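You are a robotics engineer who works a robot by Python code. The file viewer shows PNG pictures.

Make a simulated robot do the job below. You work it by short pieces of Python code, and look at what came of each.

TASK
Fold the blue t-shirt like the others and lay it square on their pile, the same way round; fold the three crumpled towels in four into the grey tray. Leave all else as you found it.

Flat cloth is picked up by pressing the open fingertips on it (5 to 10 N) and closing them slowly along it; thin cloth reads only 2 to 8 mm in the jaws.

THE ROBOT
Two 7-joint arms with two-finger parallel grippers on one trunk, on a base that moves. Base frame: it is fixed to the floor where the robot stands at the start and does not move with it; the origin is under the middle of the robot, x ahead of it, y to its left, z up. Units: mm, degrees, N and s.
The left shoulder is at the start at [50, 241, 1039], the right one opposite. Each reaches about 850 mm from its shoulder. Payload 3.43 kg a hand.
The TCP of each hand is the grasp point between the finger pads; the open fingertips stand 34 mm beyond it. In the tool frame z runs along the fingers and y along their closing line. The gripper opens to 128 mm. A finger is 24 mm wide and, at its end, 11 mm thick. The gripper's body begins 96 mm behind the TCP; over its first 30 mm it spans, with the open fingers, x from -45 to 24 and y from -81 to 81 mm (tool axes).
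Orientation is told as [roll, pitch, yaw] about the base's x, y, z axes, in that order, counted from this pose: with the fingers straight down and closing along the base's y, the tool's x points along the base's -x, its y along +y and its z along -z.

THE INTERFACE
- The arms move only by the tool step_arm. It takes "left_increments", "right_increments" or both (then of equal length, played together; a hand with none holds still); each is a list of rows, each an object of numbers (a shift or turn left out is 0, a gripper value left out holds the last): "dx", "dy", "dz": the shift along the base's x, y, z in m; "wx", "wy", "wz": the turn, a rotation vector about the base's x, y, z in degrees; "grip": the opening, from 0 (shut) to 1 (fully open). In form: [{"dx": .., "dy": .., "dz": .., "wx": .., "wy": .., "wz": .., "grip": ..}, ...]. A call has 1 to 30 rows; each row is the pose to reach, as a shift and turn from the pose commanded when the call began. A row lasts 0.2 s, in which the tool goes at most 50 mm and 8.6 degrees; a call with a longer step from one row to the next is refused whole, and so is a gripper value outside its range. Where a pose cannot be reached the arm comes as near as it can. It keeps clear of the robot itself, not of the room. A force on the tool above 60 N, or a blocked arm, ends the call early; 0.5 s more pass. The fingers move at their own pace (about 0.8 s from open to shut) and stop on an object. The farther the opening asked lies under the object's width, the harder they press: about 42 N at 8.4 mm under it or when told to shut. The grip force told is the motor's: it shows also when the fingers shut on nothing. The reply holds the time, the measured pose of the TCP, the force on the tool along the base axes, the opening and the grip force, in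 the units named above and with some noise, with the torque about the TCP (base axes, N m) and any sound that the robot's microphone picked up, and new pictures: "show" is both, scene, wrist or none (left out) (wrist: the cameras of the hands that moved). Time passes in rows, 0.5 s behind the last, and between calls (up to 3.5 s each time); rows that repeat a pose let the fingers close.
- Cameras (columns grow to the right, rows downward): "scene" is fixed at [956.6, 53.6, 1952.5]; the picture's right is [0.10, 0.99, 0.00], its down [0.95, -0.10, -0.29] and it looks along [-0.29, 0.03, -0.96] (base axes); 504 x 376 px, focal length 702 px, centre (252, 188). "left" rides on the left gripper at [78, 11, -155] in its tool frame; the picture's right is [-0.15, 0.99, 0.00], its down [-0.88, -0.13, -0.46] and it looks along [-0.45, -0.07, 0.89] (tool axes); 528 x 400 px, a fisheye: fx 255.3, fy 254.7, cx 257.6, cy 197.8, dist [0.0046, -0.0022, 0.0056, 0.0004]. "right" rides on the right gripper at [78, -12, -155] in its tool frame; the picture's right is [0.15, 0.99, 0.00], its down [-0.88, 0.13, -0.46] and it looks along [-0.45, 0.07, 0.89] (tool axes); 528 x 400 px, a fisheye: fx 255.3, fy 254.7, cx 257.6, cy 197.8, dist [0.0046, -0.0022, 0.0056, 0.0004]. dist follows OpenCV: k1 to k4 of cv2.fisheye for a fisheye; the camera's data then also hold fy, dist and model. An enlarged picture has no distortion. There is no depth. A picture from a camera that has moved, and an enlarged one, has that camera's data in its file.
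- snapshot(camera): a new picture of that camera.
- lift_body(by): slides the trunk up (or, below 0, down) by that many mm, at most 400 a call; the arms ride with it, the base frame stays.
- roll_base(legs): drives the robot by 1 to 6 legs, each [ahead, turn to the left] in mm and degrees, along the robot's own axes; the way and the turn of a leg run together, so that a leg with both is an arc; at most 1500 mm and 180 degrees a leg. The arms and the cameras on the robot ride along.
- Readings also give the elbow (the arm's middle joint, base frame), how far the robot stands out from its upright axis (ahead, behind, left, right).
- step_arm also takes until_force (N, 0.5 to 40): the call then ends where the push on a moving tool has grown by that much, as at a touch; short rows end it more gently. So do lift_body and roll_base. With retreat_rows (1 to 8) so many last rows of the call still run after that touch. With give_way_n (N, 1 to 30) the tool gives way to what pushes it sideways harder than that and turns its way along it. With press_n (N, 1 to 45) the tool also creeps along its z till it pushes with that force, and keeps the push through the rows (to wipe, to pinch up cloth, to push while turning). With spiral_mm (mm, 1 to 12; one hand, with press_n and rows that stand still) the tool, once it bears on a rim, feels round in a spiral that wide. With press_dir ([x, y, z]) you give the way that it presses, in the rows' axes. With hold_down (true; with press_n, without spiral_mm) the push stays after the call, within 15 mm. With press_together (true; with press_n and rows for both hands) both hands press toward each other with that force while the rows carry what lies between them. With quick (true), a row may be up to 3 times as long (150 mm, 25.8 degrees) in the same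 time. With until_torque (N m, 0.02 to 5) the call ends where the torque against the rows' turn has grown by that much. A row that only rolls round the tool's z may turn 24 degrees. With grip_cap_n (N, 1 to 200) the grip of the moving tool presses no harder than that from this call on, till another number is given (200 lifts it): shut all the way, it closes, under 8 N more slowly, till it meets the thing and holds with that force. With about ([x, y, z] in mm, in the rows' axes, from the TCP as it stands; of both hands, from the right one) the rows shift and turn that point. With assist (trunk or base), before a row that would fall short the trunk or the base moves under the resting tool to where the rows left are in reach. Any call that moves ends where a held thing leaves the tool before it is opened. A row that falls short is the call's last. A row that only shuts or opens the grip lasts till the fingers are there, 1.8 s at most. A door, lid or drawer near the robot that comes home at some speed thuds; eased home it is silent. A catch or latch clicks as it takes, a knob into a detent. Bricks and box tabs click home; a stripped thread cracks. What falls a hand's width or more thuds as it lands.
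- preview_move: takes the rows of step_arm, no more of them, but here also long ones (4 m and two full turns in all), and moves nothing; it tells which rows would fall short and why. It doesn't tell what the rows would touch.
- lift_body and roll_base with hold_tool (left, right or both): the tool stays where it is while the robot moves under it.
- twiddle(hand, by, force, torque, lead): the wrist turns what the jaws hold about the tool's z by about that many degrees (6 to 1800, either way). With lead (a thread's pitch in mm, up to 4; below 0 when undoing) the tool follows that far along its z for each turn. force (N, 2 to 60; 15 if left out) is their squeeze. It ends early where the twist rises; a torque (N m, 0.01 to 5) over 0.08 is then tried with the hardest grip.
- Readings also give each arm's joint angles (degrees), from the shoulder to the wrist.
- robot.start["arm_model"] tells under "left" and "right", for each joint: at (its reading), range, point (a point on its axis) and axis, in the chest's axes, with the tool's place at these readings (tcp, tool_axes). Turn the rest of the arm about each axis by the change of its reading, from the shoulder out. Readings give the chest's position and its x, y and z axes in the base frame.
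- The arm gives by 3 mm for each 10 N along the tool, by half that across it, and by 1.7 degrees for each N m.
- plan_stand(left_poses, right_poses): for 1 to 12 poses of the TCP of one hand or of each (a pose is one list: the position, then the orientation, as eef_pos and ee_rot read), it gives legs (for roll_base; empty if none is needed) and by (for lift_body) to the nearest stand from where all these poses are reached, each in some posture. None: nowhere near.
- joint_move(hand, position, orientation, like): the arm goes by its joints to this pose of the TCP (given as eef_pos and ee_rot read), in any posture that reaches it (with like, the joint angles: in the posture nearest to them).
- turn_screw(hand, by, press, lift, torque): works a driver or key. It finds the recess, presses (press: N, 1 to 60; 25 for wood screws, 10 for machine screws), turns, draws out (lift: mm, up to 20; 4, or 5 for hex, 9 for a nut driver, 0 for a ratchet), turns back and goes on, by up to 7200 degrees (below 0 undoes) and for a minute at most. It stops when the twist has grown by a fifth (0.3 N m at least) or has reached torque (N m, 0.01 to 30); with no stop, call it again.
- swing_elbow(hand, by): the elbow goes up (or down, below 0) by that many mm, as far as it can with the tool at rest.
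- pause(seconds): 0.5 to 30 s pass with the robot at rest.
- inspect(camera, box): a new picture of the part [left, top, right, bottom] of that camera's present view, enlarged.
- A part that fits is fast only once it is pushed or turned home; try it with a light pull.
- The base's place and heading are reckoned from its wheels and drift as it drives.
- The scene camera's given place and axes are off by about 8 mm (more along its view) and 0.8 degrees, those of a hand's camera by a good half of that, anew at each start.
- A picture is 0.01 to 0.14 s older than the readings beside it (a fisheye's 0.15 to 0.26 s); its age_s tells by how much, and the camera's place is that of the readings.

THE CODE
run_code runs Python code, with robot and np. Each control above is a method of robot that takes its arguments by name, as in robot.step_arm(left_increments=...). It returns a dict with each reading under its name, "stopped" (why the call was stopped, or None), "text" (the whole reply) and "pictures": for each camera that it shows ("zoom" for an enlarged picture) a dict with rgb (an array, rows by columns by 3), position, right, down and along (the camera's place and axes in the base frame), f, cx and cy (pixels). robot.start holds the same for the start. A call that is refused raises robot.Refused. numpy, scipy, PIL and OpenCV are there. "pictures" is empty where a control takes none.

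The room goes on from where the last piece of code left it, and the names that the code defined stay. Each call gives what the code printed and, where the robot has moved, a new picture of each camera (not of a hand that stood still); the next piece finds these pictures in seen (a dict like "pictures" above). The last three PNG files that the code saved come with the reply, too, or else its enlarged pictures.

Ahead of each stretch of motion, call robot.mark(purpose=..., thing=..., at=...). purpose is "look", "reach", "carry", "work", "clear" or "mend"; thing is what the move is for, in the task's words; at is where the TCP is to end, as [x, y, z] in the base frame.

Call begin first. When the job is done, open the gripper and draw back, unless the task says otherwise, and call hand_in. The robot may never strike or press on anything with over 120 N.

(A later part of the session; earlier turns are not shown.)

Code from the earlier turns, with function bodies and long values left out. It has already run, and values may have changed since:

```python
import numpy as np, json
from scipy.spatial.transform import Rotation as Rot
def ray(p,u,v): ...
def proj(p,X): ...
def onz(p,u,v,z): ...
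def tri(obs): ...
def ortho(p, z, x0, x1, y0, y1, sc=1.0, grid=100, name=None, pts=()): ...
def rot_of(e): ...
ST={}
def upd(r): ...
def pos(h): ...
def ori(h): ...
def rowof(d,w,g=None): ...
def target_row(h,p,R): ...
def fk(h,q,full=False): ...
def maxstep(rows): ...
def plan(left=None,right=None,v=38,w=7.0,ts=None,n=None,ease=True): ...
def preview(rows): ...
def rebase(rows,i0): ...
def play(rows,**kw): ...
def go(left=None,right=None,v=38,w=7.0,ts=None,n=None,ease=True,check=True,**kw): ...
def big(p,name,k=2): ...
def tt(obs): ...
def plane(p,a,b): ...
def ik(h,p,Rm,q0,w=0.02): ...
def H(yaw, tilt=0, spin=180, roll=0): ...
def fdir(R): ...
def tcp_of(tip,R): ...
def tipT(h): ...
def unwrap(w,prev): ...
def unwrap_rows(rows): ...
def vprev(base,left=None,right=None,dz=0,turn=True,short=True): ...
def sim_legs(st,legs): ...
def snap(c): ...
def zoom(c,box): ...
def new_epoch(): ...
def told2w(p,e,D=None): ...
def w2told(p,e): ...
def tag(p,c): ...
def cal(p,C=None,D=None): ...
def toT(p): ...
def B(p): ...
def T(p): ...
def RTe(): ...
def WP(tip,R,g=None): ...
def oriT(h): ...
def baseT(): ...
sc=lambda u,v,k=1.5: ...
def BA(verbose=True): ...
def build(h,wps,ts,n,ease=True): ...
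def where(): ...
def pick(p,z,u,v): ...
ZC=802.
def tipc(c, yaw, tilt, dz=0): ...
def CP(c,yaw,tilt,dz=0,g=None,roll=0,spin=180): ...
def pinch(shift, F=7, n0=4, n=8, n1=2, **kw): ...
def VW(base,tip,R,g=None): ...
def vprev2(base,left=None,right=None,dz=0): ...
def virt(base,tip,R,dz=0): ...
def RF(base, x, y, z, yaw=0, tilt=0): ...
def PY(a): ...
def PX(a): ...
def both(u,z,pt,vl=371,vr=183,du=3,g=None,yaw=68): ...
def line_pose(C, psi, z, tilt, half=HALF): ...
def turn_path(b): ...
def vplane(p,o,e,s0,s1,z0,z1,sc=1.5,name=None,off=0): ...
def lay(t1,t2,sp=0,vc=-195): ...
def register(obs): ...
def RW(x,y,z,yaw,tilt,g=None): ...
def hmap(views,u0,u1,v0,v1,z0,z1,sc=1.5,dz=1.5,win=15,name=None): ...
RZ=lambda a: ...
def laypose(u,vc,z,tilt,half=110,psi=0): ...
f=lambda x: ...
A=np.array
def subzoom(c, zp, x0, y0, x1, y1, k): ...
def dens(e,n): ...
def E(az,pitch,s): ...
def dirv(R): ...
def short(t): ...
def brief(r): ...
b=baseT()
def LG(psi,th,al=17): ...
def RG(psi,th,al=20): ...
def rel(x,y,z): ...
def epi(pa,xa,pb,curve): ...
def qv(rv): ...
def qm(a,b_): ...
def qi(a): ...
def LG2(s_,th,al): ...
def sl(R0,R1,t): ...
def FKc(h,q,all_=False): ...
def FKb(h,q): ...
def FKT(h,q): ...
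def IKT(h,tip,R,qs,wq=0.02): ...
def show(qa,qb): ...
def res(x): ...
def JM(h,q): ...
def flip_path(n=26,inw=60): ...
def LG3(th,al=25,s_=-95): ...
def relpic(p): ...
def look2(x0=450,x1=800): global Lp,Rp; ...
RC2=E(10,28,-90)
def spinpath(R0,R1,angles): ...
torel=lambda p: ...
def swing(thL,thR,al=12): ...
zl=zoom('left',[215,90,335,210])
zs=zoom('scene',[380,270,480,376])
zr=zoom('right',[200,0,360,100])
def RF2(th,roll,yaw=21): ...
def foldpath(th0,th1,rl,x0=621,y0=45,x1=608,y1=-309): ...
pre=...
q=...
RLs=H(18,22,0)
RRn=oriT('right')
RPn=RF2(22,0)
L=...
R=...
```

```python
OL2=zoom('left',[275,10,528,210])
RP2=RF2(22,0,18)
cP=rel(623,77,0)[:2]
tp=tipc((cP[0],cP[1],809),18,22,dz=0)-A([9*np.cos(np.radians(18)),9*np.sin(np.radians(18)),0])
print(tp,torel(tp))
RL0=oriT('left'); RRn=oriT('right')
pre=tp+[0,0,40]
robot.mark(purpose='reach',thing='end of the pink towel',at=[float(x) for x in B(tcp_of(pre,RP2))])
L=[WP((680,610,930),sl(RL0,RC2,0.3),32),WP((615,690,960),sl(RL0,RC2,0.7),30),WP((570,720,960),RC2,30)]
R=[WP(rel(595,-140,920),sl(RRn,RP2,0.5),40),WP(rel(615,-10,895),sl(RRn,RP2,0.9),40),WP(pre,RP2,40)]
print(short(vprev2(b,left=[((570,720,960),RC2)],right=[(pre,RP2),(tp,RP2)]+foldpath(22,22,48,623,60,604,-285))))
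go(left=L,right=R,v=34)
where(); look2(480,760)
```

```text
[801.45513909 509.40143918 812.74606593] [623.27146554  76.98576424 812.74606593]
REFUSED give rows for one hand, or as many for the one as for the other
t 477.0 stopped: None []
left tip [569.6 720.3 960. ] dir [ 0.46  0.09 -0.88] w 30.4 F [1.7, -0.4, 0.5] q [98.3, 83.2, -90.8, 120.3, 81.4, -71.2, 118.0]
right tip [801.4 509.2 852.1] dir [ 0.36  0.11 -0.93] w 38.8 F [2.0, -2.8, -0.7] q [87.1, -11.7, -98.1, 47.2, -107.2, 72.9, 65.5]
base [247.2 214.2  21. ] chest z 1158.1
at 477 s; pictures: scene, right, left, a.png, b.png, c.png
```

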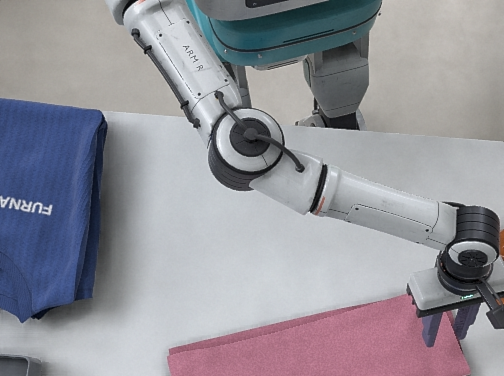

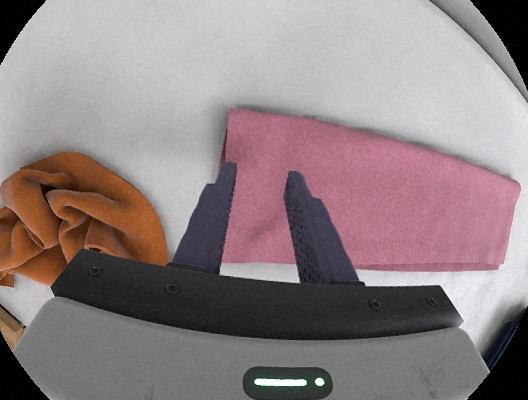

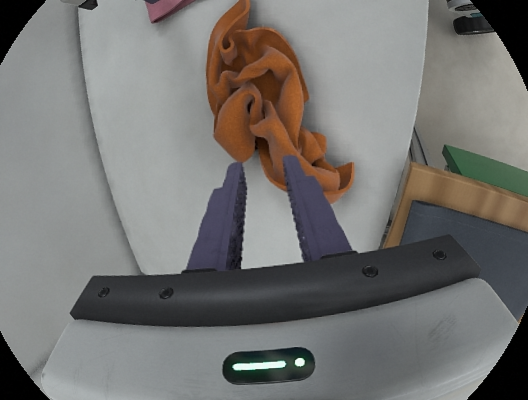

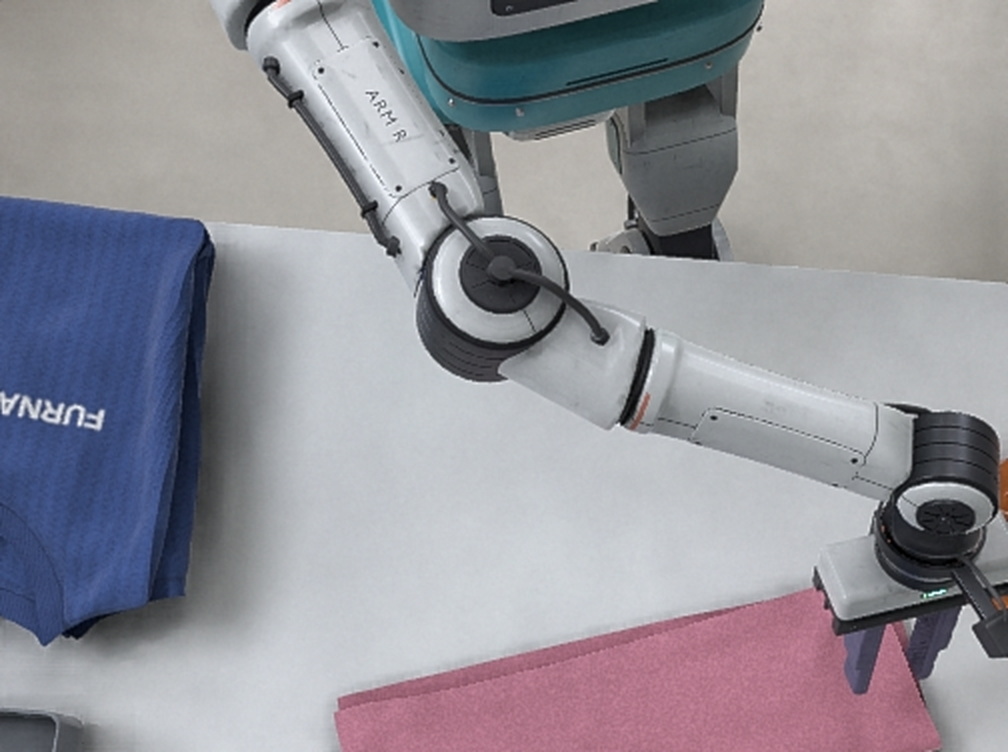

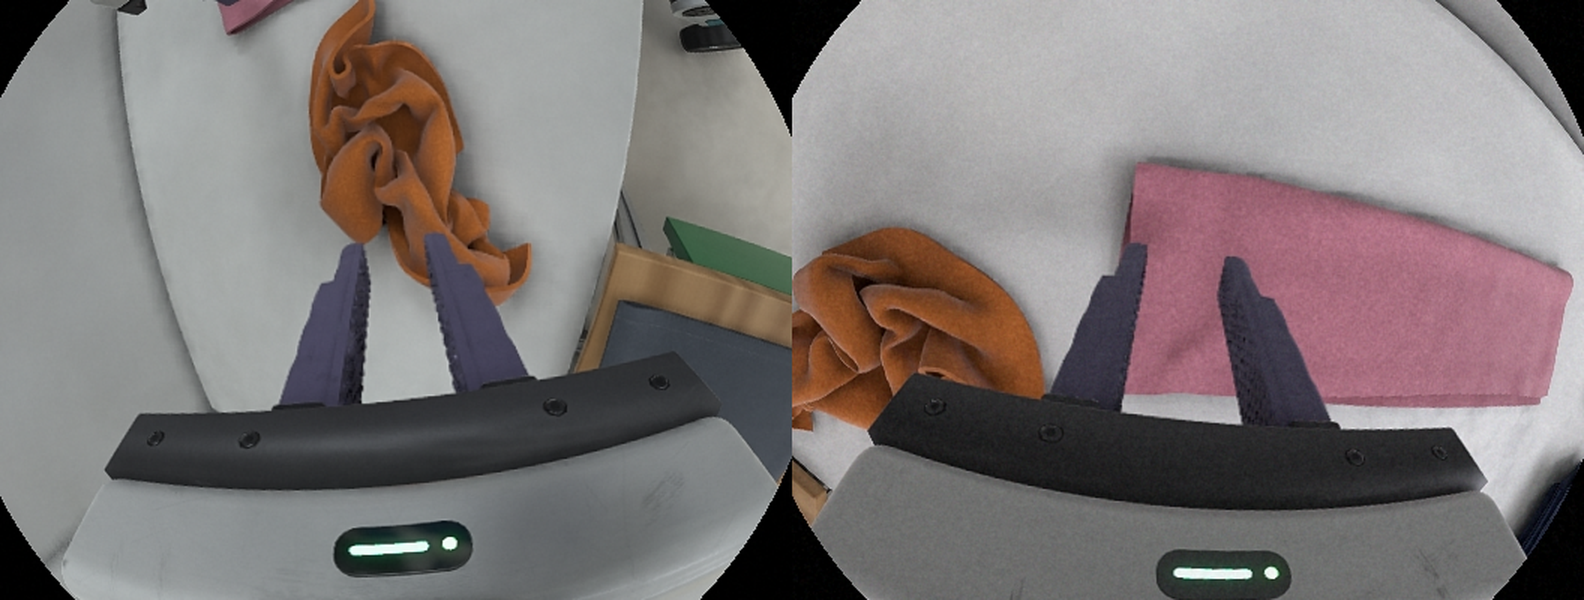

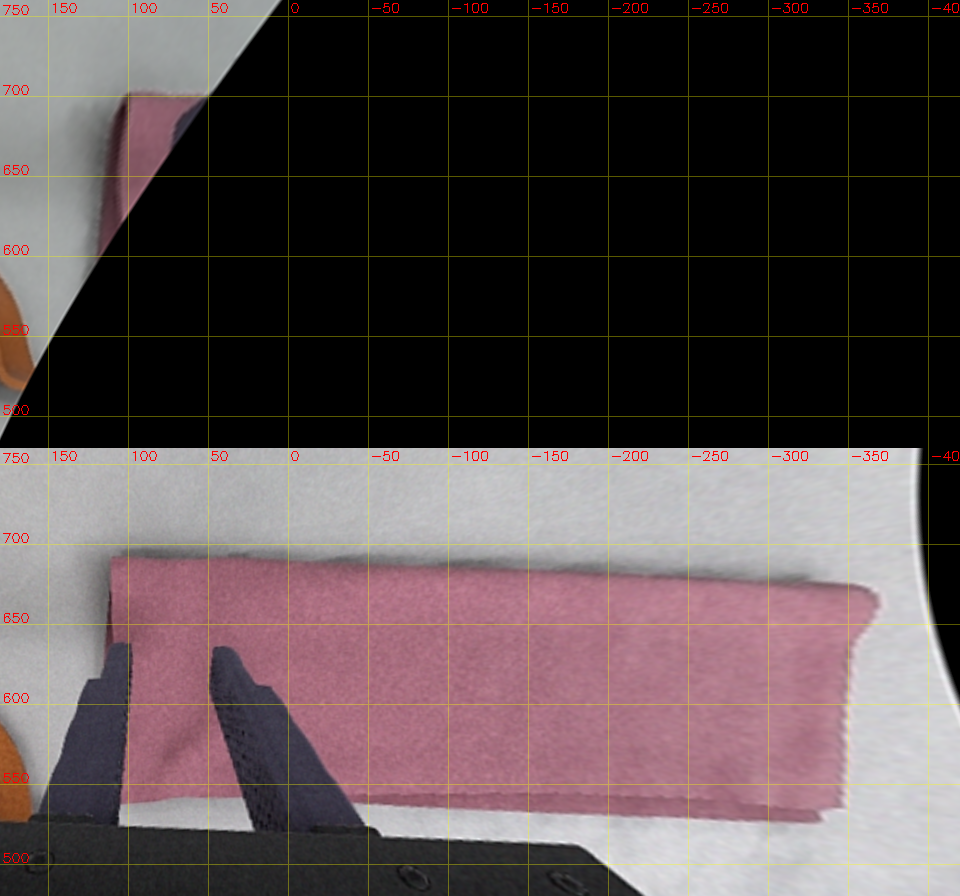

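```python
tp=A(rel(620,77,815))
robot.mark(purpose='reach',thing='end of the pink towel',at=[float(x) for x in B(tcp_of(tp,RP2))])
go(right=[WP(tp,RP2,40)],v=20)
robot.mark(purpose='work',thing='pink towel',at=[float(x) for x in B(tcp_of(tp+[5,-16,-6],RP2))])
pinch({'right':(5.3,-16.2)},F=8,n0=3,n1=1)
where()
zr=zoom('right',[170,90,370,290]); big(zr,'a.png',1.3)
print(short(vprev2(b,right=foldpath(22,22,48,620,60,602,-285))))
```

```text
t 477.8 stopped: None []
t 480.6 stopped: None []
left tip [569.2 720.1 960.3] dir [ 0.46  0.09 -0.88] w 30.4 F [1.7, -0.3, 0.6] q [98.3, 83.2, -90.8, 120.3, 81.5, -71.3, 117.9]
right tip [803.9 494.3 809.8] dir [ 0.36  0.12 -0.93] w 4.0 F [0.8, 1.9, 6.5] q [83.3, -8.6, -100.6, 50.8, -110.1, 68.8, 68.8]
base [247.2 214.2  21. ] chest z 1158.1
OK
at 481 s; pictures: scene, right, a.png
```

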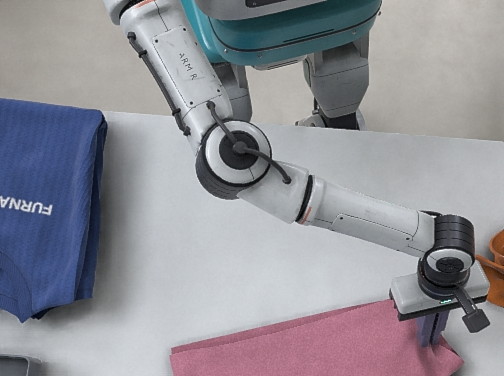

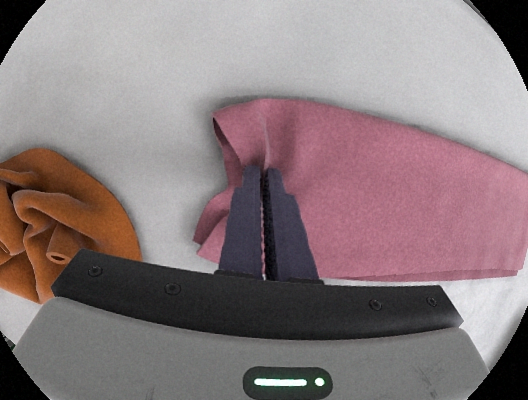

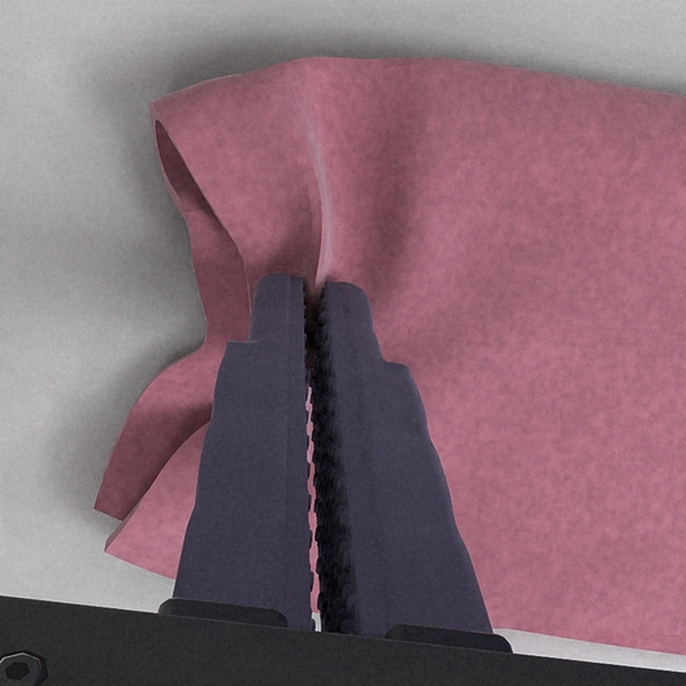

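```python
P=[(619,48,850,0),(617,-5,912,6),(613,-105,955,18),(607,-200,925,32),(603,-262,872,44)]
R=[WP(rel(x,y,z),RF2(22,rl,17.5)) for x,y,z,rl in P]
robot.mark(purpose='work',thing='pink towel',at=[float(x) for x in R[-1][0]])
go(right=R,v=22)
where(); look2(480,760)
zr=zoom('right',[120,60,440,330]); big(zr,'a.png',1.5)
```

```text
t 485.3 stopped: None []
left tip [569.8 720.3 959.9] dir [ 0.46  0.09 -0.88] w 30.4 F [1.4, 0.0, 0.7] q [98.3, 83.2, -90.8, 120.3, 81.5, -71.2, 117.8]
right tip [905.1 183.3 866.4] dir [ 0.05  0.74 -0.67] w 4.0 F [3.9, -0.1, -2.3] q [64.9, 56.3, -70.6, 70.4, -58.6, 58.8, -7.9]
base [247.2 214.2  21. ] chest z 1158.1
at 485 s; pictures: scene, right, b.png, c.png, a.png
```

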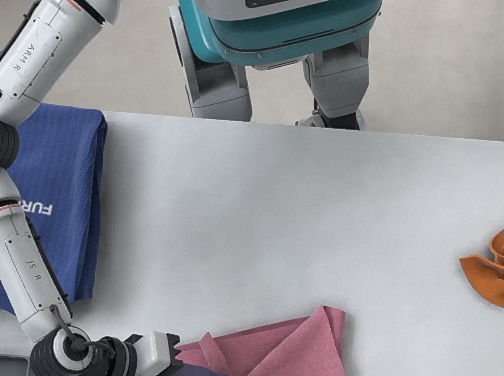

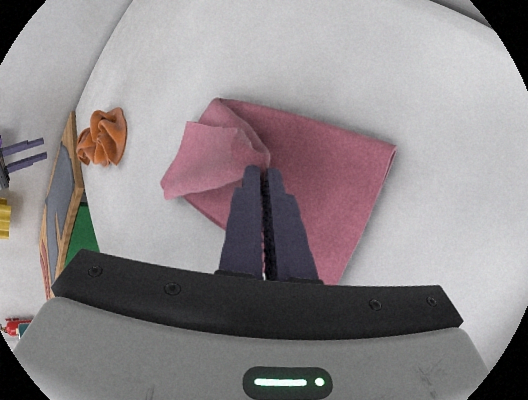

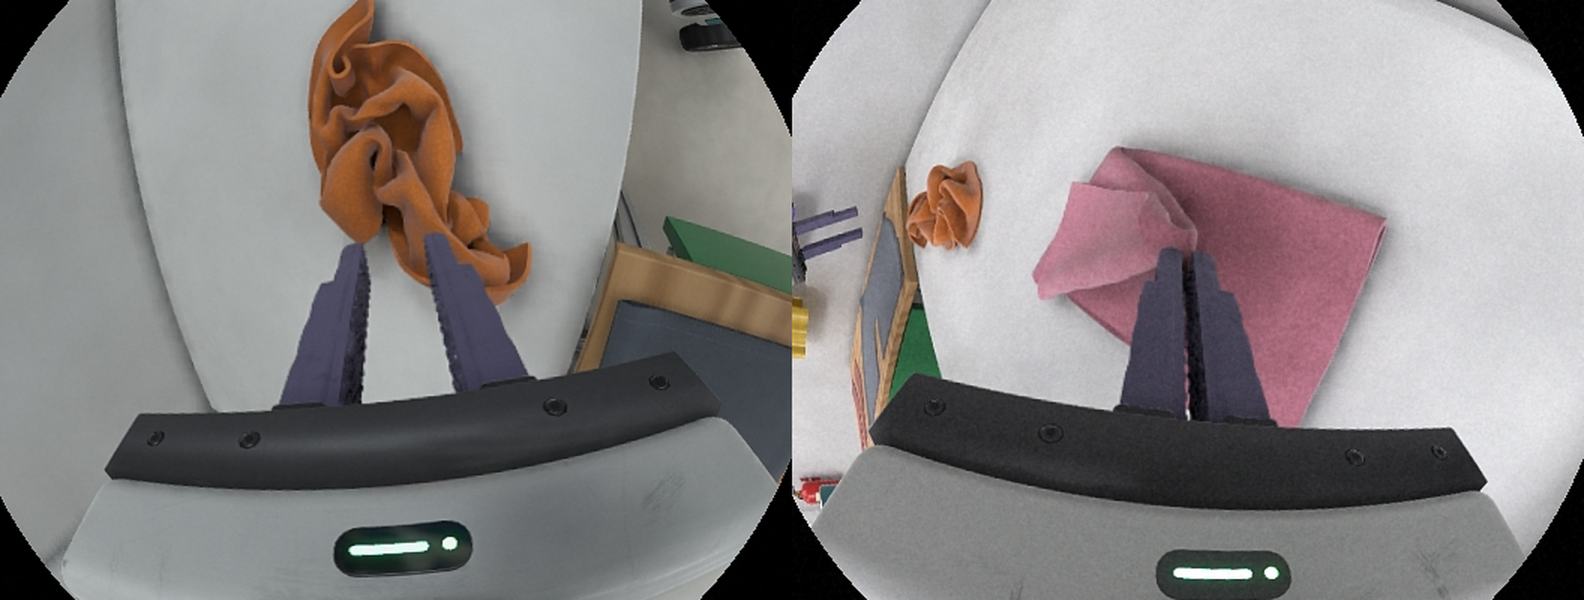

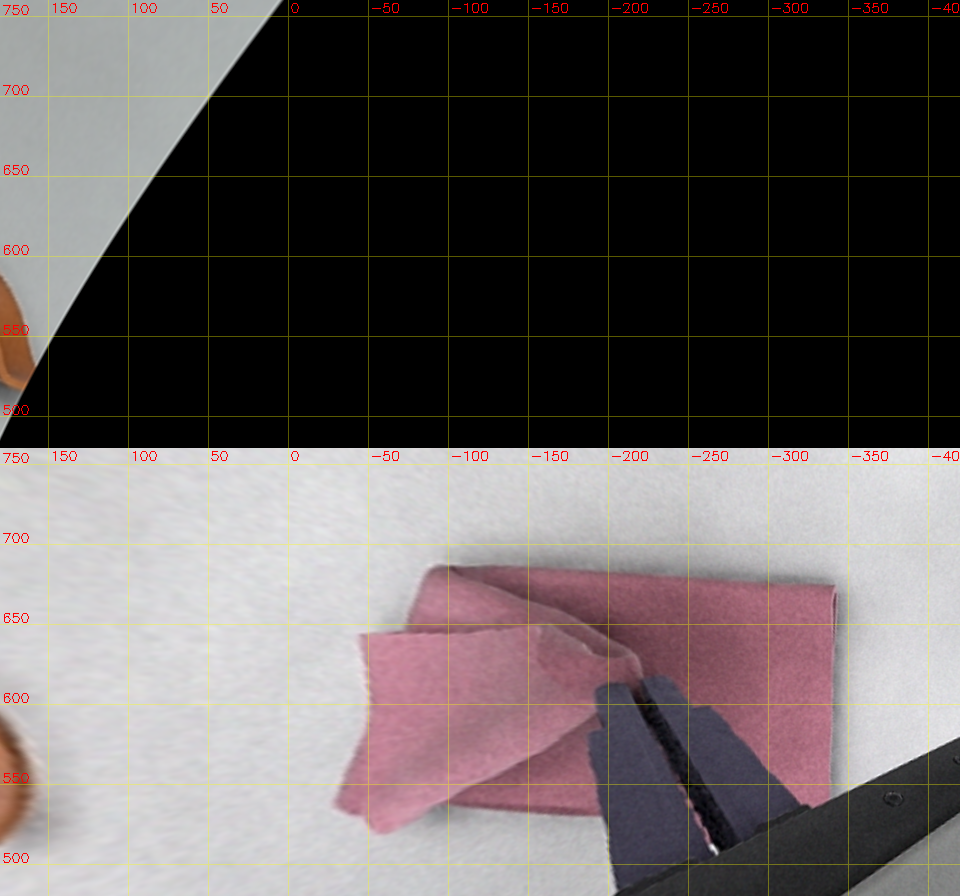

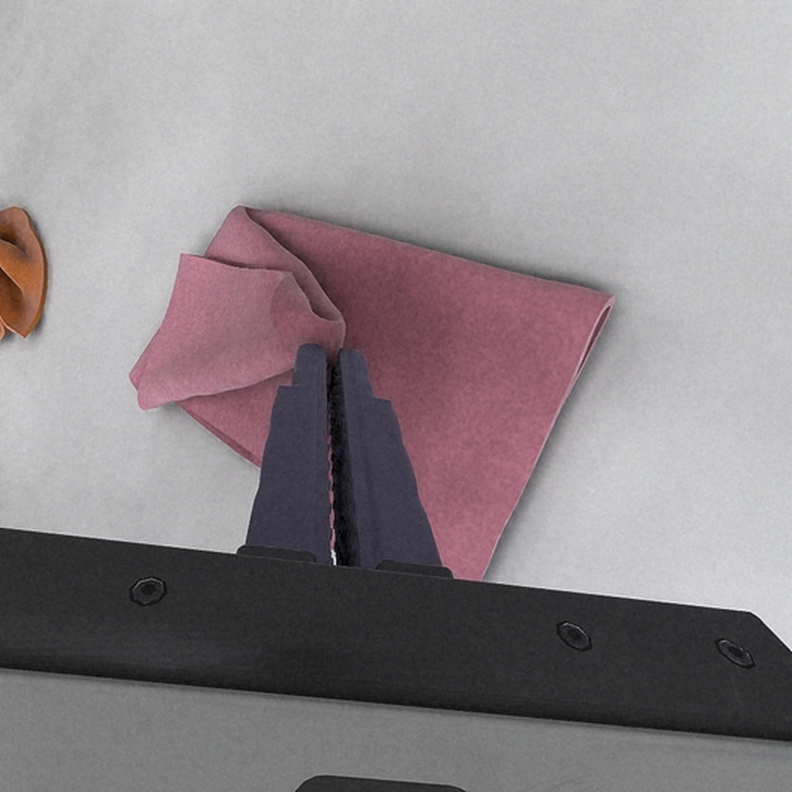

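```python
zs=zoom('scene',[160,280,370,376]); big(zs,'a.png',2)
zr=zoom('right',[140,80,300,240]); big(zr,'b.png',1.6)
print(torel(tipT('right')))
```

```text
[ 603.11031713 -264.60784464  866.37699856]
at 485 s; pictures: a.png, b.png
```

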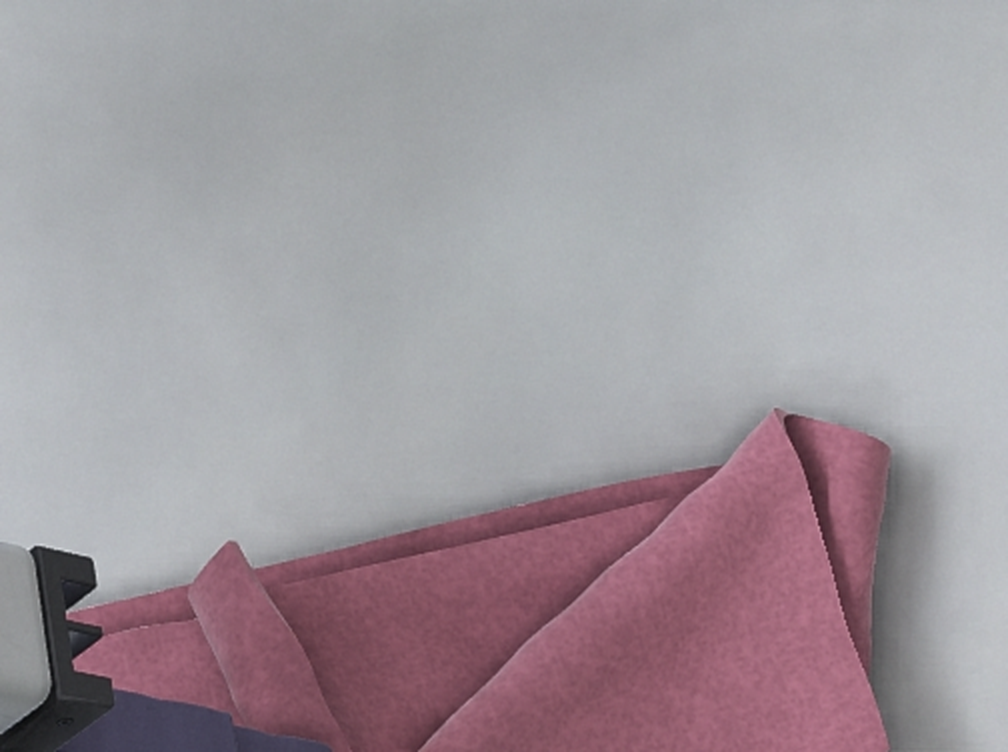

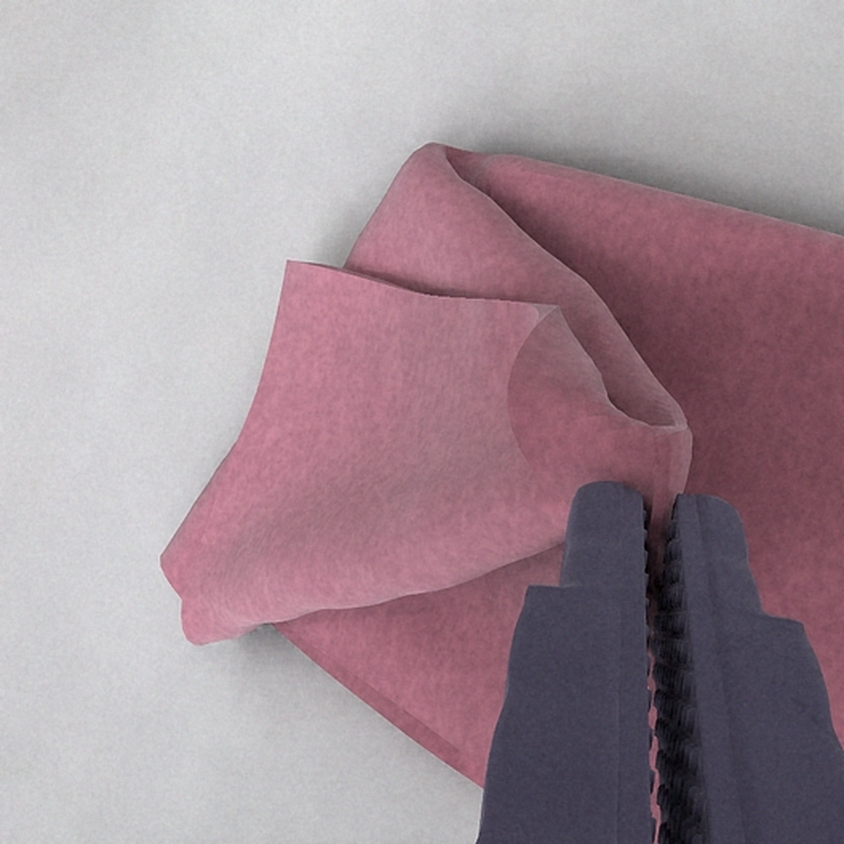

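```python
import linecache
ks=[k_ for k_ in linecache.cache if k_.startswith('<')]
print(len(ks),ks[:3],ks[-3:], go.__code__.co_filename, torel.__code__.co_filename)
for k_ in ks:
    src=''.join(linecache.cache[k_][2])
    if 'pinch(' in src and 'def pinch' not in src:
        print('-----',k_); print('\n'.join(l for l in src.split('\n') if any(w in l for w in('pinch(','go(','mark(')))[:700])
```

```text
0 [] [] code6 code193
at 485 s; pictures: none, as the robot has not moved
```

```python
ks=[k_ for k_ in linecache.cache if k_.startswith('code')]
print(len(ks))
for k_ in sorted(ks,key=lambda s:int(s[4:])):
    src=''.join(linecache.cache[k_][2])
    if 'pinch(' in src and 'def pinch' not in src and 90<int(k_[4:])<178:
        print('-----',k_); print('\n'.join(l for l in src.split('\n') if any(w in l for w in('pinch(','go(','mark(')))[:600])
```

```text
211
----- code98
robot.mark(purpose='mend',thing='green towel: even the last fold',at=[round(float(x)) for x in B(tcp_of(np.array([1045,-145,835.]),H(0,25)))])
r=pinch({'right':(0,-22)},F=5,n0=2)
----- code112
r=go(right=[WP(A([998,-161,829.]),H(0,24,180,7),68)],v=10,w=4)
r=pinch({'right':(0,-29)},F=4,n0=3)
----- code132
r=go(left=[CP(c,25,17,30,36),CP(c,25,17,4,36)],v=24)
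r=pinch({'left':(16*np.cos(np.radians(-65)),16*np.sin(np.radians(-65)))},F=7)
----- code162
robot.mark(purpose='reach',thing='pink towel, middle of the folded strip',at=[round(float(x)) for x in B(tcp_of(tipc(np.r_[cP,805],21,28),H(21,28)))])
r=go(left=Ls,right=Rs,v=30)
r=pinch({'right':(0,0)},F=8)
at 485 s; pictures: none, as the robot has not moved
```

```python
RLg=RZ(21)*PY(20)*PX(-42)*H(0,0,0)
RL0=oriT('left')
pre=rel(615,25,905)
L=[((660,620,960),sl(RL0,RLg,0.4)),(rel(590,100,935),sl(RL0,RLg,0.8)),(pre,RLg)]
print(short(vprev2(b,left=L+[(rel(635,-110,835),RLg)])))
q=A(ST['left_joint angles'])
for t_,R_ in L+[(rel(635,-110,835),RLg)]: q,e=IKT('left',A(t_),R_,q); print(q.round(0),round(e,1))
```

```text
OK
[ 93.  71. -91. 116.  84. -55.  93.] 0.0
[ 83.  49. -86.  96.  97. -47.  52.] 0.0
[ 77.  34. -82.  78. 104. -49.  26.] 0.0
[ 73.  10. -85.  56. 100. -41.  26.] 0.0
at 485 s; pictures: scene
```

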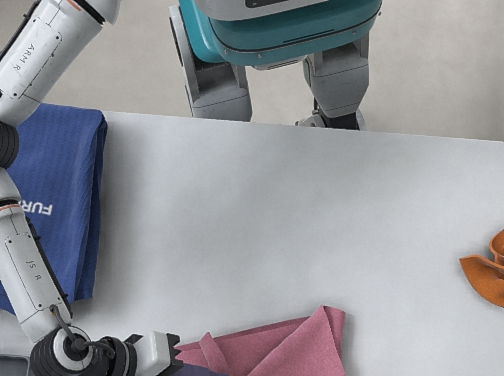

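```python
robot.mark(purpose='mend',thing='loose corner of the pink towel',at=[float(x) for x in B(tcp_of(pre,RLg))])
go(left=[WP(t_,R_,32) for t_,R_ in L],v=34)
where()
Lp=snap('left'); big(Lp,'a.png',2)
Zl=zoom('left',[100,60,340,300]); big(Zl,'b.png',1.6)
Zr=zoom('right',[110,60,310,260]); big(Zr,'c.png',1.6)
```

```text
t 488.7 stopped: None []
left tip [812.4 458.4 905.1] dir [ 0.48 -0.53 -0.7 ] w 33.2 F [-0.7, -0.5, 1.3] q [81.1, 34.6, -87.8, 78.1, 108.8, -45.8, 24.9]
right tip [904.9 183.6 866.4] dir [ 0.05  0.74 -0.67] w 4.0 F [2.5, -1.4, 0.9] q [66.1, 56.4, -72.5, 70.5, -57.6, 58.2, -8.2]
base [247.2 214.2  21. ] chest z 1158.4
at 489 s; pictures: scene, left, a.png, b.png, c.png
```

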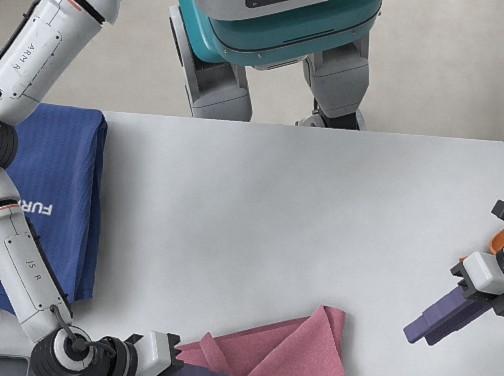

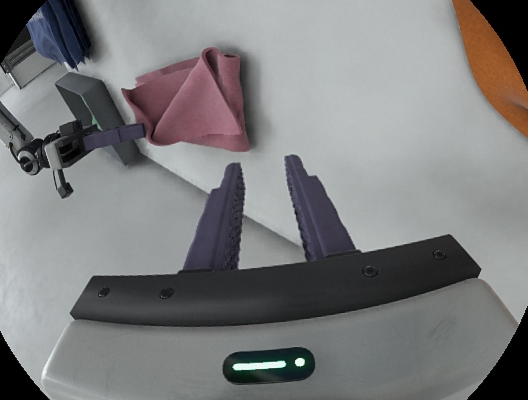

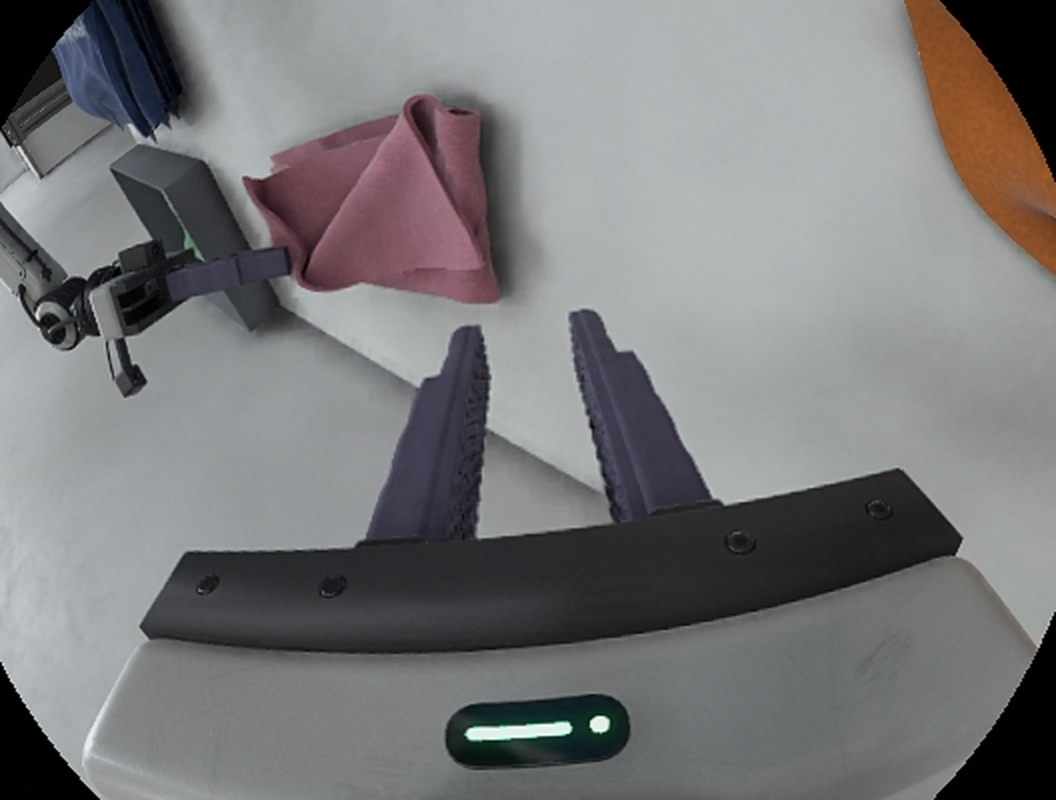

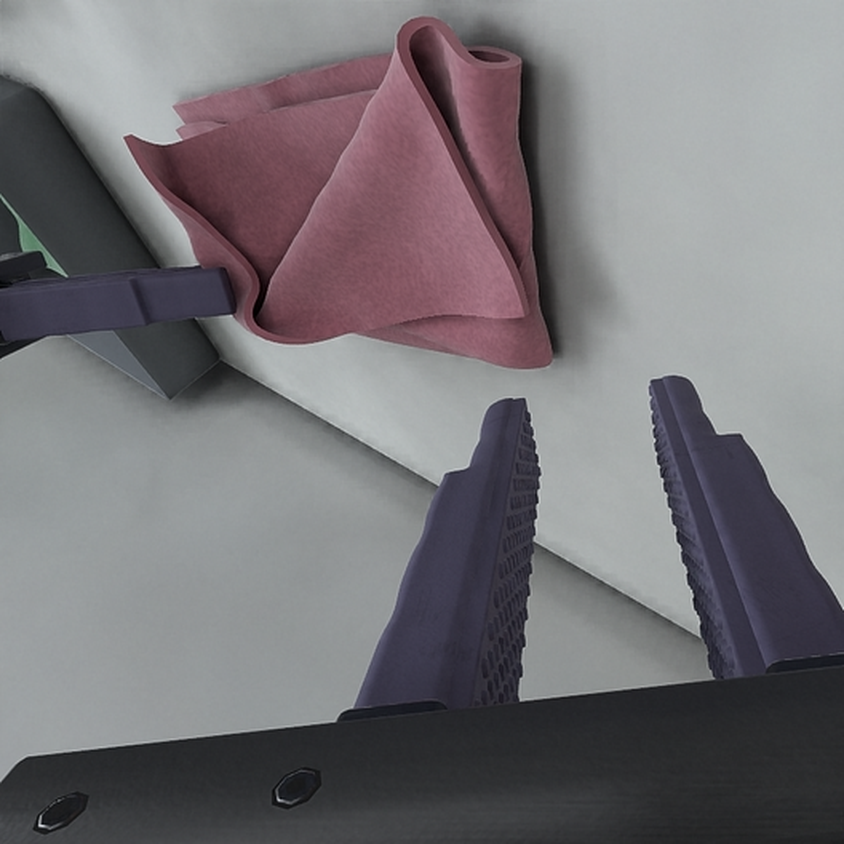

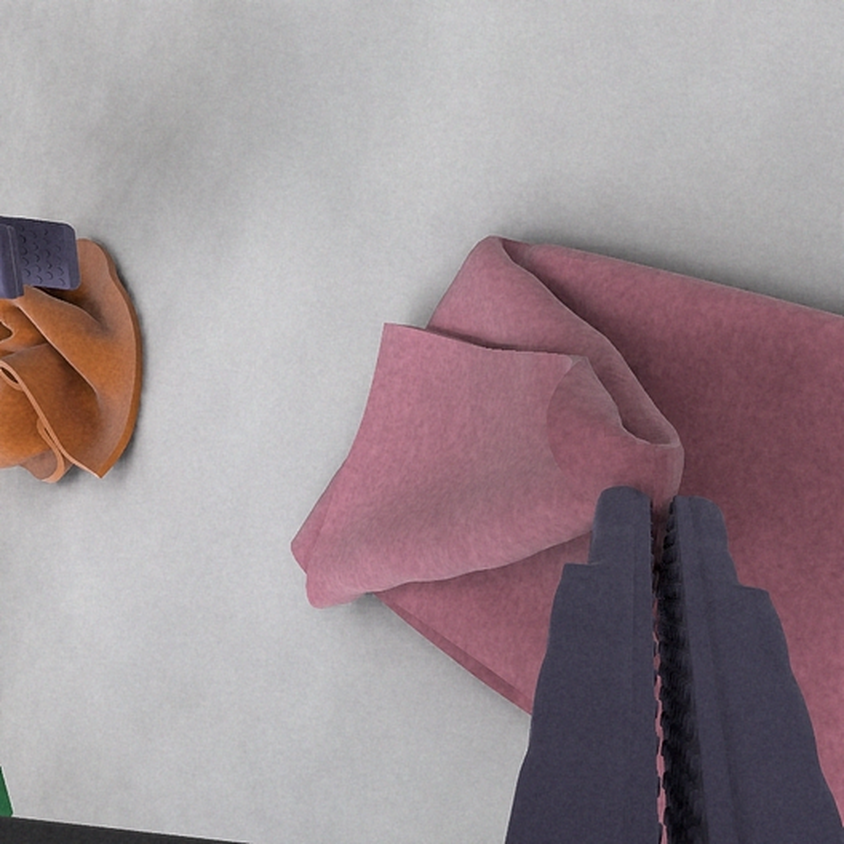

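```python
k=1.6
def tr(o):
    X,e=tt(o); return torel(X).round(0),e
print('outer corner',tr([(Zl,526/k,317/k),(Zr,386/k,323/k)]))
print('far end of 2nd fold',tr([(Zl,545/k,362/k),(Zr,490/k,240/k)]))
print('dog-ear near end',tr([(Zl,420/k,20/k),(Zr,315/k,603/k)]))
print('2nd fold near end',tr([(Zl,518/k,58/k),(Zr,292/k,545/k)]))
print('short edge bend',tr([(Zl,290/k,343/k),(Zr,578/k,357/k)]))
S=snap('scene')
print('inner corner',tr([(Zl,126/k,138/k),(S,208.5,332)]))
Zl2=zoom('left',[150,30,270,165]); big(Zl2,'a.png',1.7)
```

```text
outer corner (array([640., -81., 828.]), [1.5, 1.5])
far end of 2nd fold (array([ 682., -104.,  812.]), [0.5, 0.5])
dog-ear near end (array([526., -79., 816.]), [1.2, 1.2])
2nd fold near end (array([543., -44., 813.]), [3.9, 3.9])
short edge bend (array([ 637., -229.,  872.]), [0.5, 0.5])
inner corner (array([ 526., -269.,  861.]), [2.6, 2.6])
at 489 s; pictures: a.png
```

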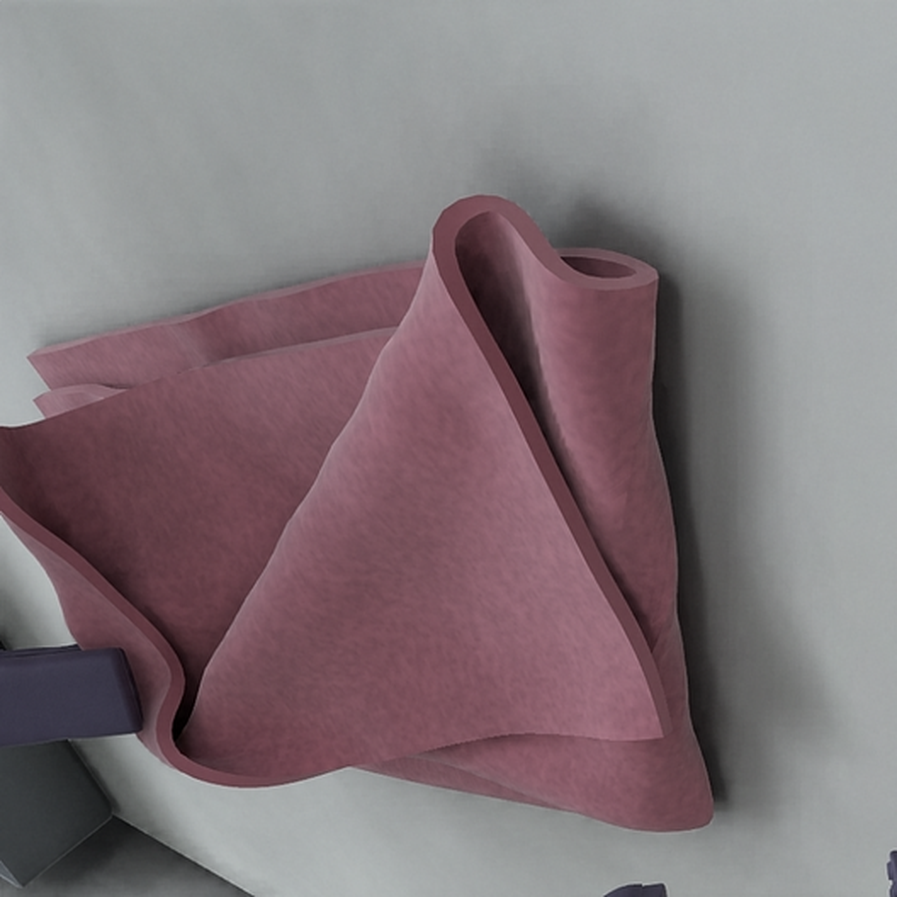

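```python
Zr3=zoom('right',[170,125,240,215]); big(Zr3,'a.png',1.7)
Zl3=zoom('left',[205,75,260,150]); big(Zl3,'b.png',1.7)
zs=zoom('scene',[300,295,370,376]); big(zs,'c.png',1.7)
```

```text
at 489 s; pictures: a.png, b.png, c.png
```

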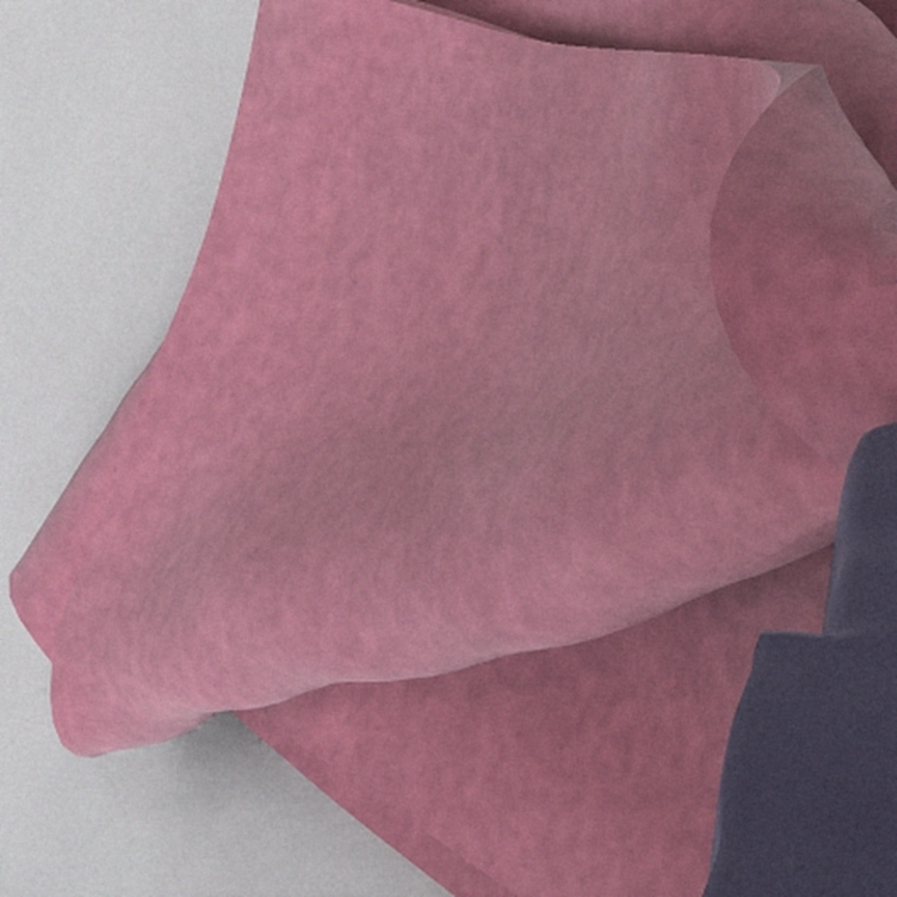

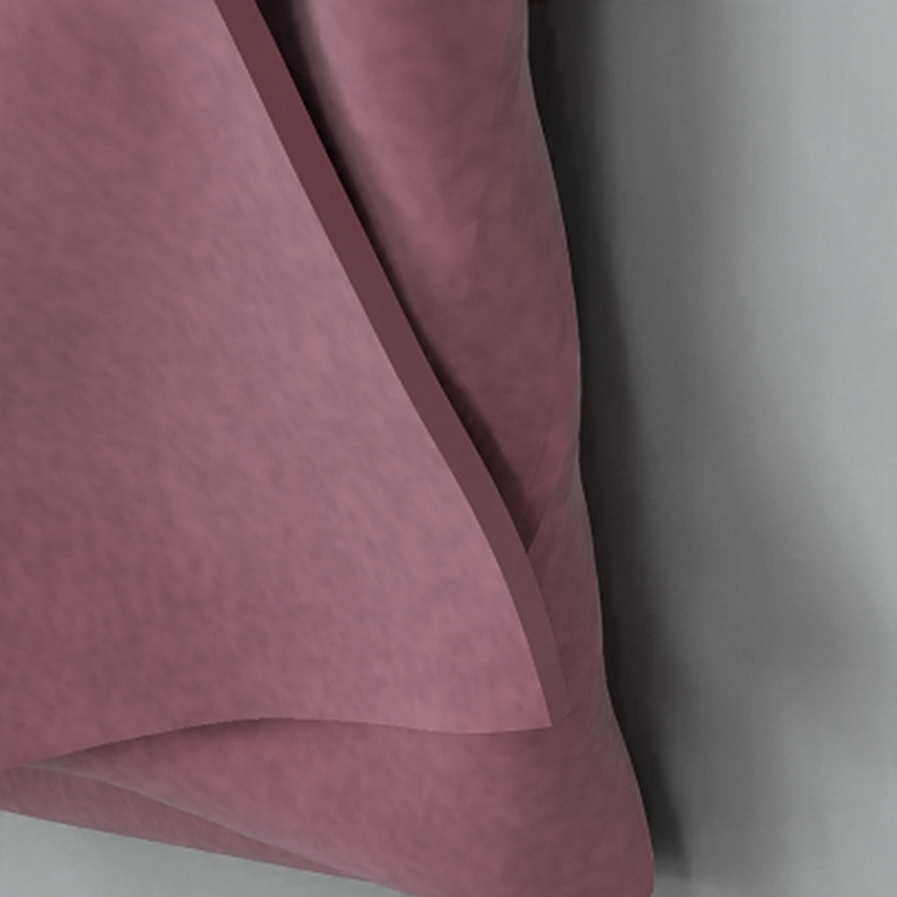

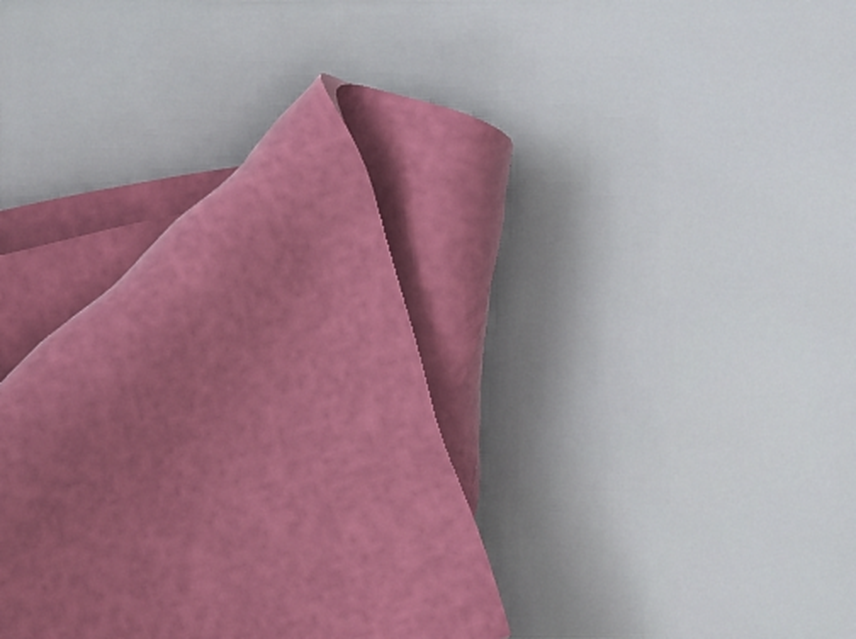

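```python
RGo=RZ(21)*PY(8)*PX(-54)*H(0,0,0)
ax=RZ(21).apply(A([1,-1,0])/np.sqrt(2))
tgc=rel(629,-100,820)
q0,e=IKT('left',A(tgc),RGo,A(ST['left_joint angles'])); print(q0.round(0),e, dirv(RGo))
for ang in (0,-30,-50,-70,-90):
  for yaw in (0,-30):
    Rf=RZ(yaw)*Rot.from_rotvec(ax*ang,degrees=True)*RGo
    q=q0.copy()
    for s in (0.33,0.66,1):
        q,e=IKT('left',A(rel(629-84*s,-100-215*s,820+25*s+100*np.sin(np.pi*s))),sl(RGo,Rf,s),q)
    print(ang,yaw,RZ(-21).apply(dirv(Rf)).round(2),q.round(0),round(e,1))
for ang in (30,50,70,90):
  for yaw in (0,-30,-60):
    Rf=RZ(yaw)*Rot.from_rotvec(ax*ang,degrees=True)*RGo
    q=q0.copy()
    for s in (0.33,0.66,1):
        q,e=IKT('left',A(rel(629-84*s,-100-215*s,820+25*s+100*np.sin(np.pi*s))),sl(RGo,Rf,s),q)
    print(ang,yaw,RZ(-21).apply(dirv(Rf)).round(2),q.round(0),round(e,1))
```

```text
[ 68.   5. -76.  34. 123. -55.   1.] 0.03233957790429823 [ 0.36629628 -0.72596654 -0.58206497]
0 0 [ 0.08 -0.81 -0.58] [ 70. -19. -85.  31. 115. -39.  22.] 0.0
0 -30 [-0.33 -0.74 -0.58] [ 73. -23. -90.  17. 135. -55. -10.] 33.0
-30 0 [-0.08 -0.97 -0.25] [ 64. -23. -86.  10. 157. -51.  -2.] 12.6
-30 -30 [-0.55 -0.8  -0.25] [ 68. -23. -88.   9. 152. -63.  -4.] 63.0
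-50 0 [-0.1  -0.99  0.02] [ 57. -23. -72.   8. 159. -56.  -2.] 24.8
-50 -30 [-0.59 -0.81  0.02] [ 62. -22. -65.   8. 139. -66.   6.] 77.0
-70 0 [-0.07 -0.96  0.28] [ 51. -23. -64.   8. 164. -58.   1.] 31.8
-70 -30 [-0.54 -0.8   0.28] [ 56. -22. -57.   8. 143. -68.  16.] 80.9
-90 0 [ 0.03 -0.86  0.51] [ 44. -23. -53.  11. 164. -59.   7.] 34.0
-90 -30 [-0.4  -0.76  0.51] [ 51. -22. -53.   8. 152. -68.  26.] 72.6
30 0 [ 0.34 -0.55 -0.76] [  82.  -23. -103.   44.   82.  -38.   59.] 0.0
30 -30 [ 0.01 -0.65 -0.76] [ 76. -23. -90.  29. 108. -47.  -5.] 10.0
30 -60 [-0.31 -0.57 -0.76] [ 77. -23. -90.  23. 120. -56. -38.] 35.0
50 0 [ 0.53 -0.36 -0.77] [ 72. -23. -90.  54.  41. -54.  65.] 9.4
50 -30 [ 0.27 -0.58 -0.77] [ 79. -23. -97.  40.  85. -41.  12.] 0.0
50 -60 [-0.05 -0.64 -0.77] [ 76. -23. -90.  27. 111. -49. -44.] 14.8
70 0 [ 0.71 -0.18 -0.68] [ 66. -23. -90.  60.  20. -62.  63.] 22.0
70 -30 [ 0.52 -0.51 -0.68] [  83.  -23. -110.   55.   53.  -38.   44.] 0.0
70 -60 [ 0.2  -0.7  -0.68] [ 74. -18. -92.  41.  95. -36. -39.] 0.0
90 0 [ 0.86 -0.03 -0.51] [ 57. -23. -90.  62.  -2. -67.  54.] 41.1
90 -30 [ 0.73 -0.46 -0.51] [  68.  -23. -100.   59.   13.  -53.   45.] 0.0
90 -60 [ 0.4  -0.76 -0.51] [ 71. -10. -98.  60.  47. -21.  -3.] 0.0
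at 489 s; pictures: none, as the robot has not moved
```

```python
d=dirv(RGo); nrm=RGo.apply([0,1,0]); nrm=nrm*np.sign(nrm[2]); print(RZ(-21).apply(d),RZ(-21).apply(nrm))
tgo=A(tgc)+14*nrm
pre=tgo-48*d-6*A([0,0,1])
robot.mark(purpose='mend',thing='loose corner of the pink towel',at=[float(x) for x in B(tcp_of(tgc,RGo))])
go(left=[WP(pre,RGo,30)],v=24)
where(); print(torel(tipT('left')))
Zl=zoom('left',[170,70,330,230]); big(Zl,'a.png',1.6)
Zr=zoom('right',[130,90,250,210]); big(Zr,'b.png',1.6)
zs=zoom('scene',[300,295,410,376]); big(zs,'c.png',1.7)
```

```text
[ 0.0818039  -0.80901699 -0.58206497] [-0.1125934  -0.58778525  0.8011437 ]
t 490.3 stopped: None []
left tip [853.5 372.2 852.2] dir [ 0.36 -0.73 -0.58] w 30.4 F [-1.0, 1.7, 1.4] q [69.9, 13.1, -77.1, 45.8, 122.2, -55.6, 7.2]
right tip [904.9 183.6 866.6] dir [ 0.05  0.74 -0.67] w 4.0 F [3.0, -1.4, 1.0] q [66.1, 56.4, -72.5, 70.5, -57.6, 58.2, -8.2]
base [247.2 214.2  21. ] chest z 1158.4
[622.64191006 -69.74255919 852.1908562 ]
at 490 s; pictures: scene, left, a.png, b.png, c.png
```

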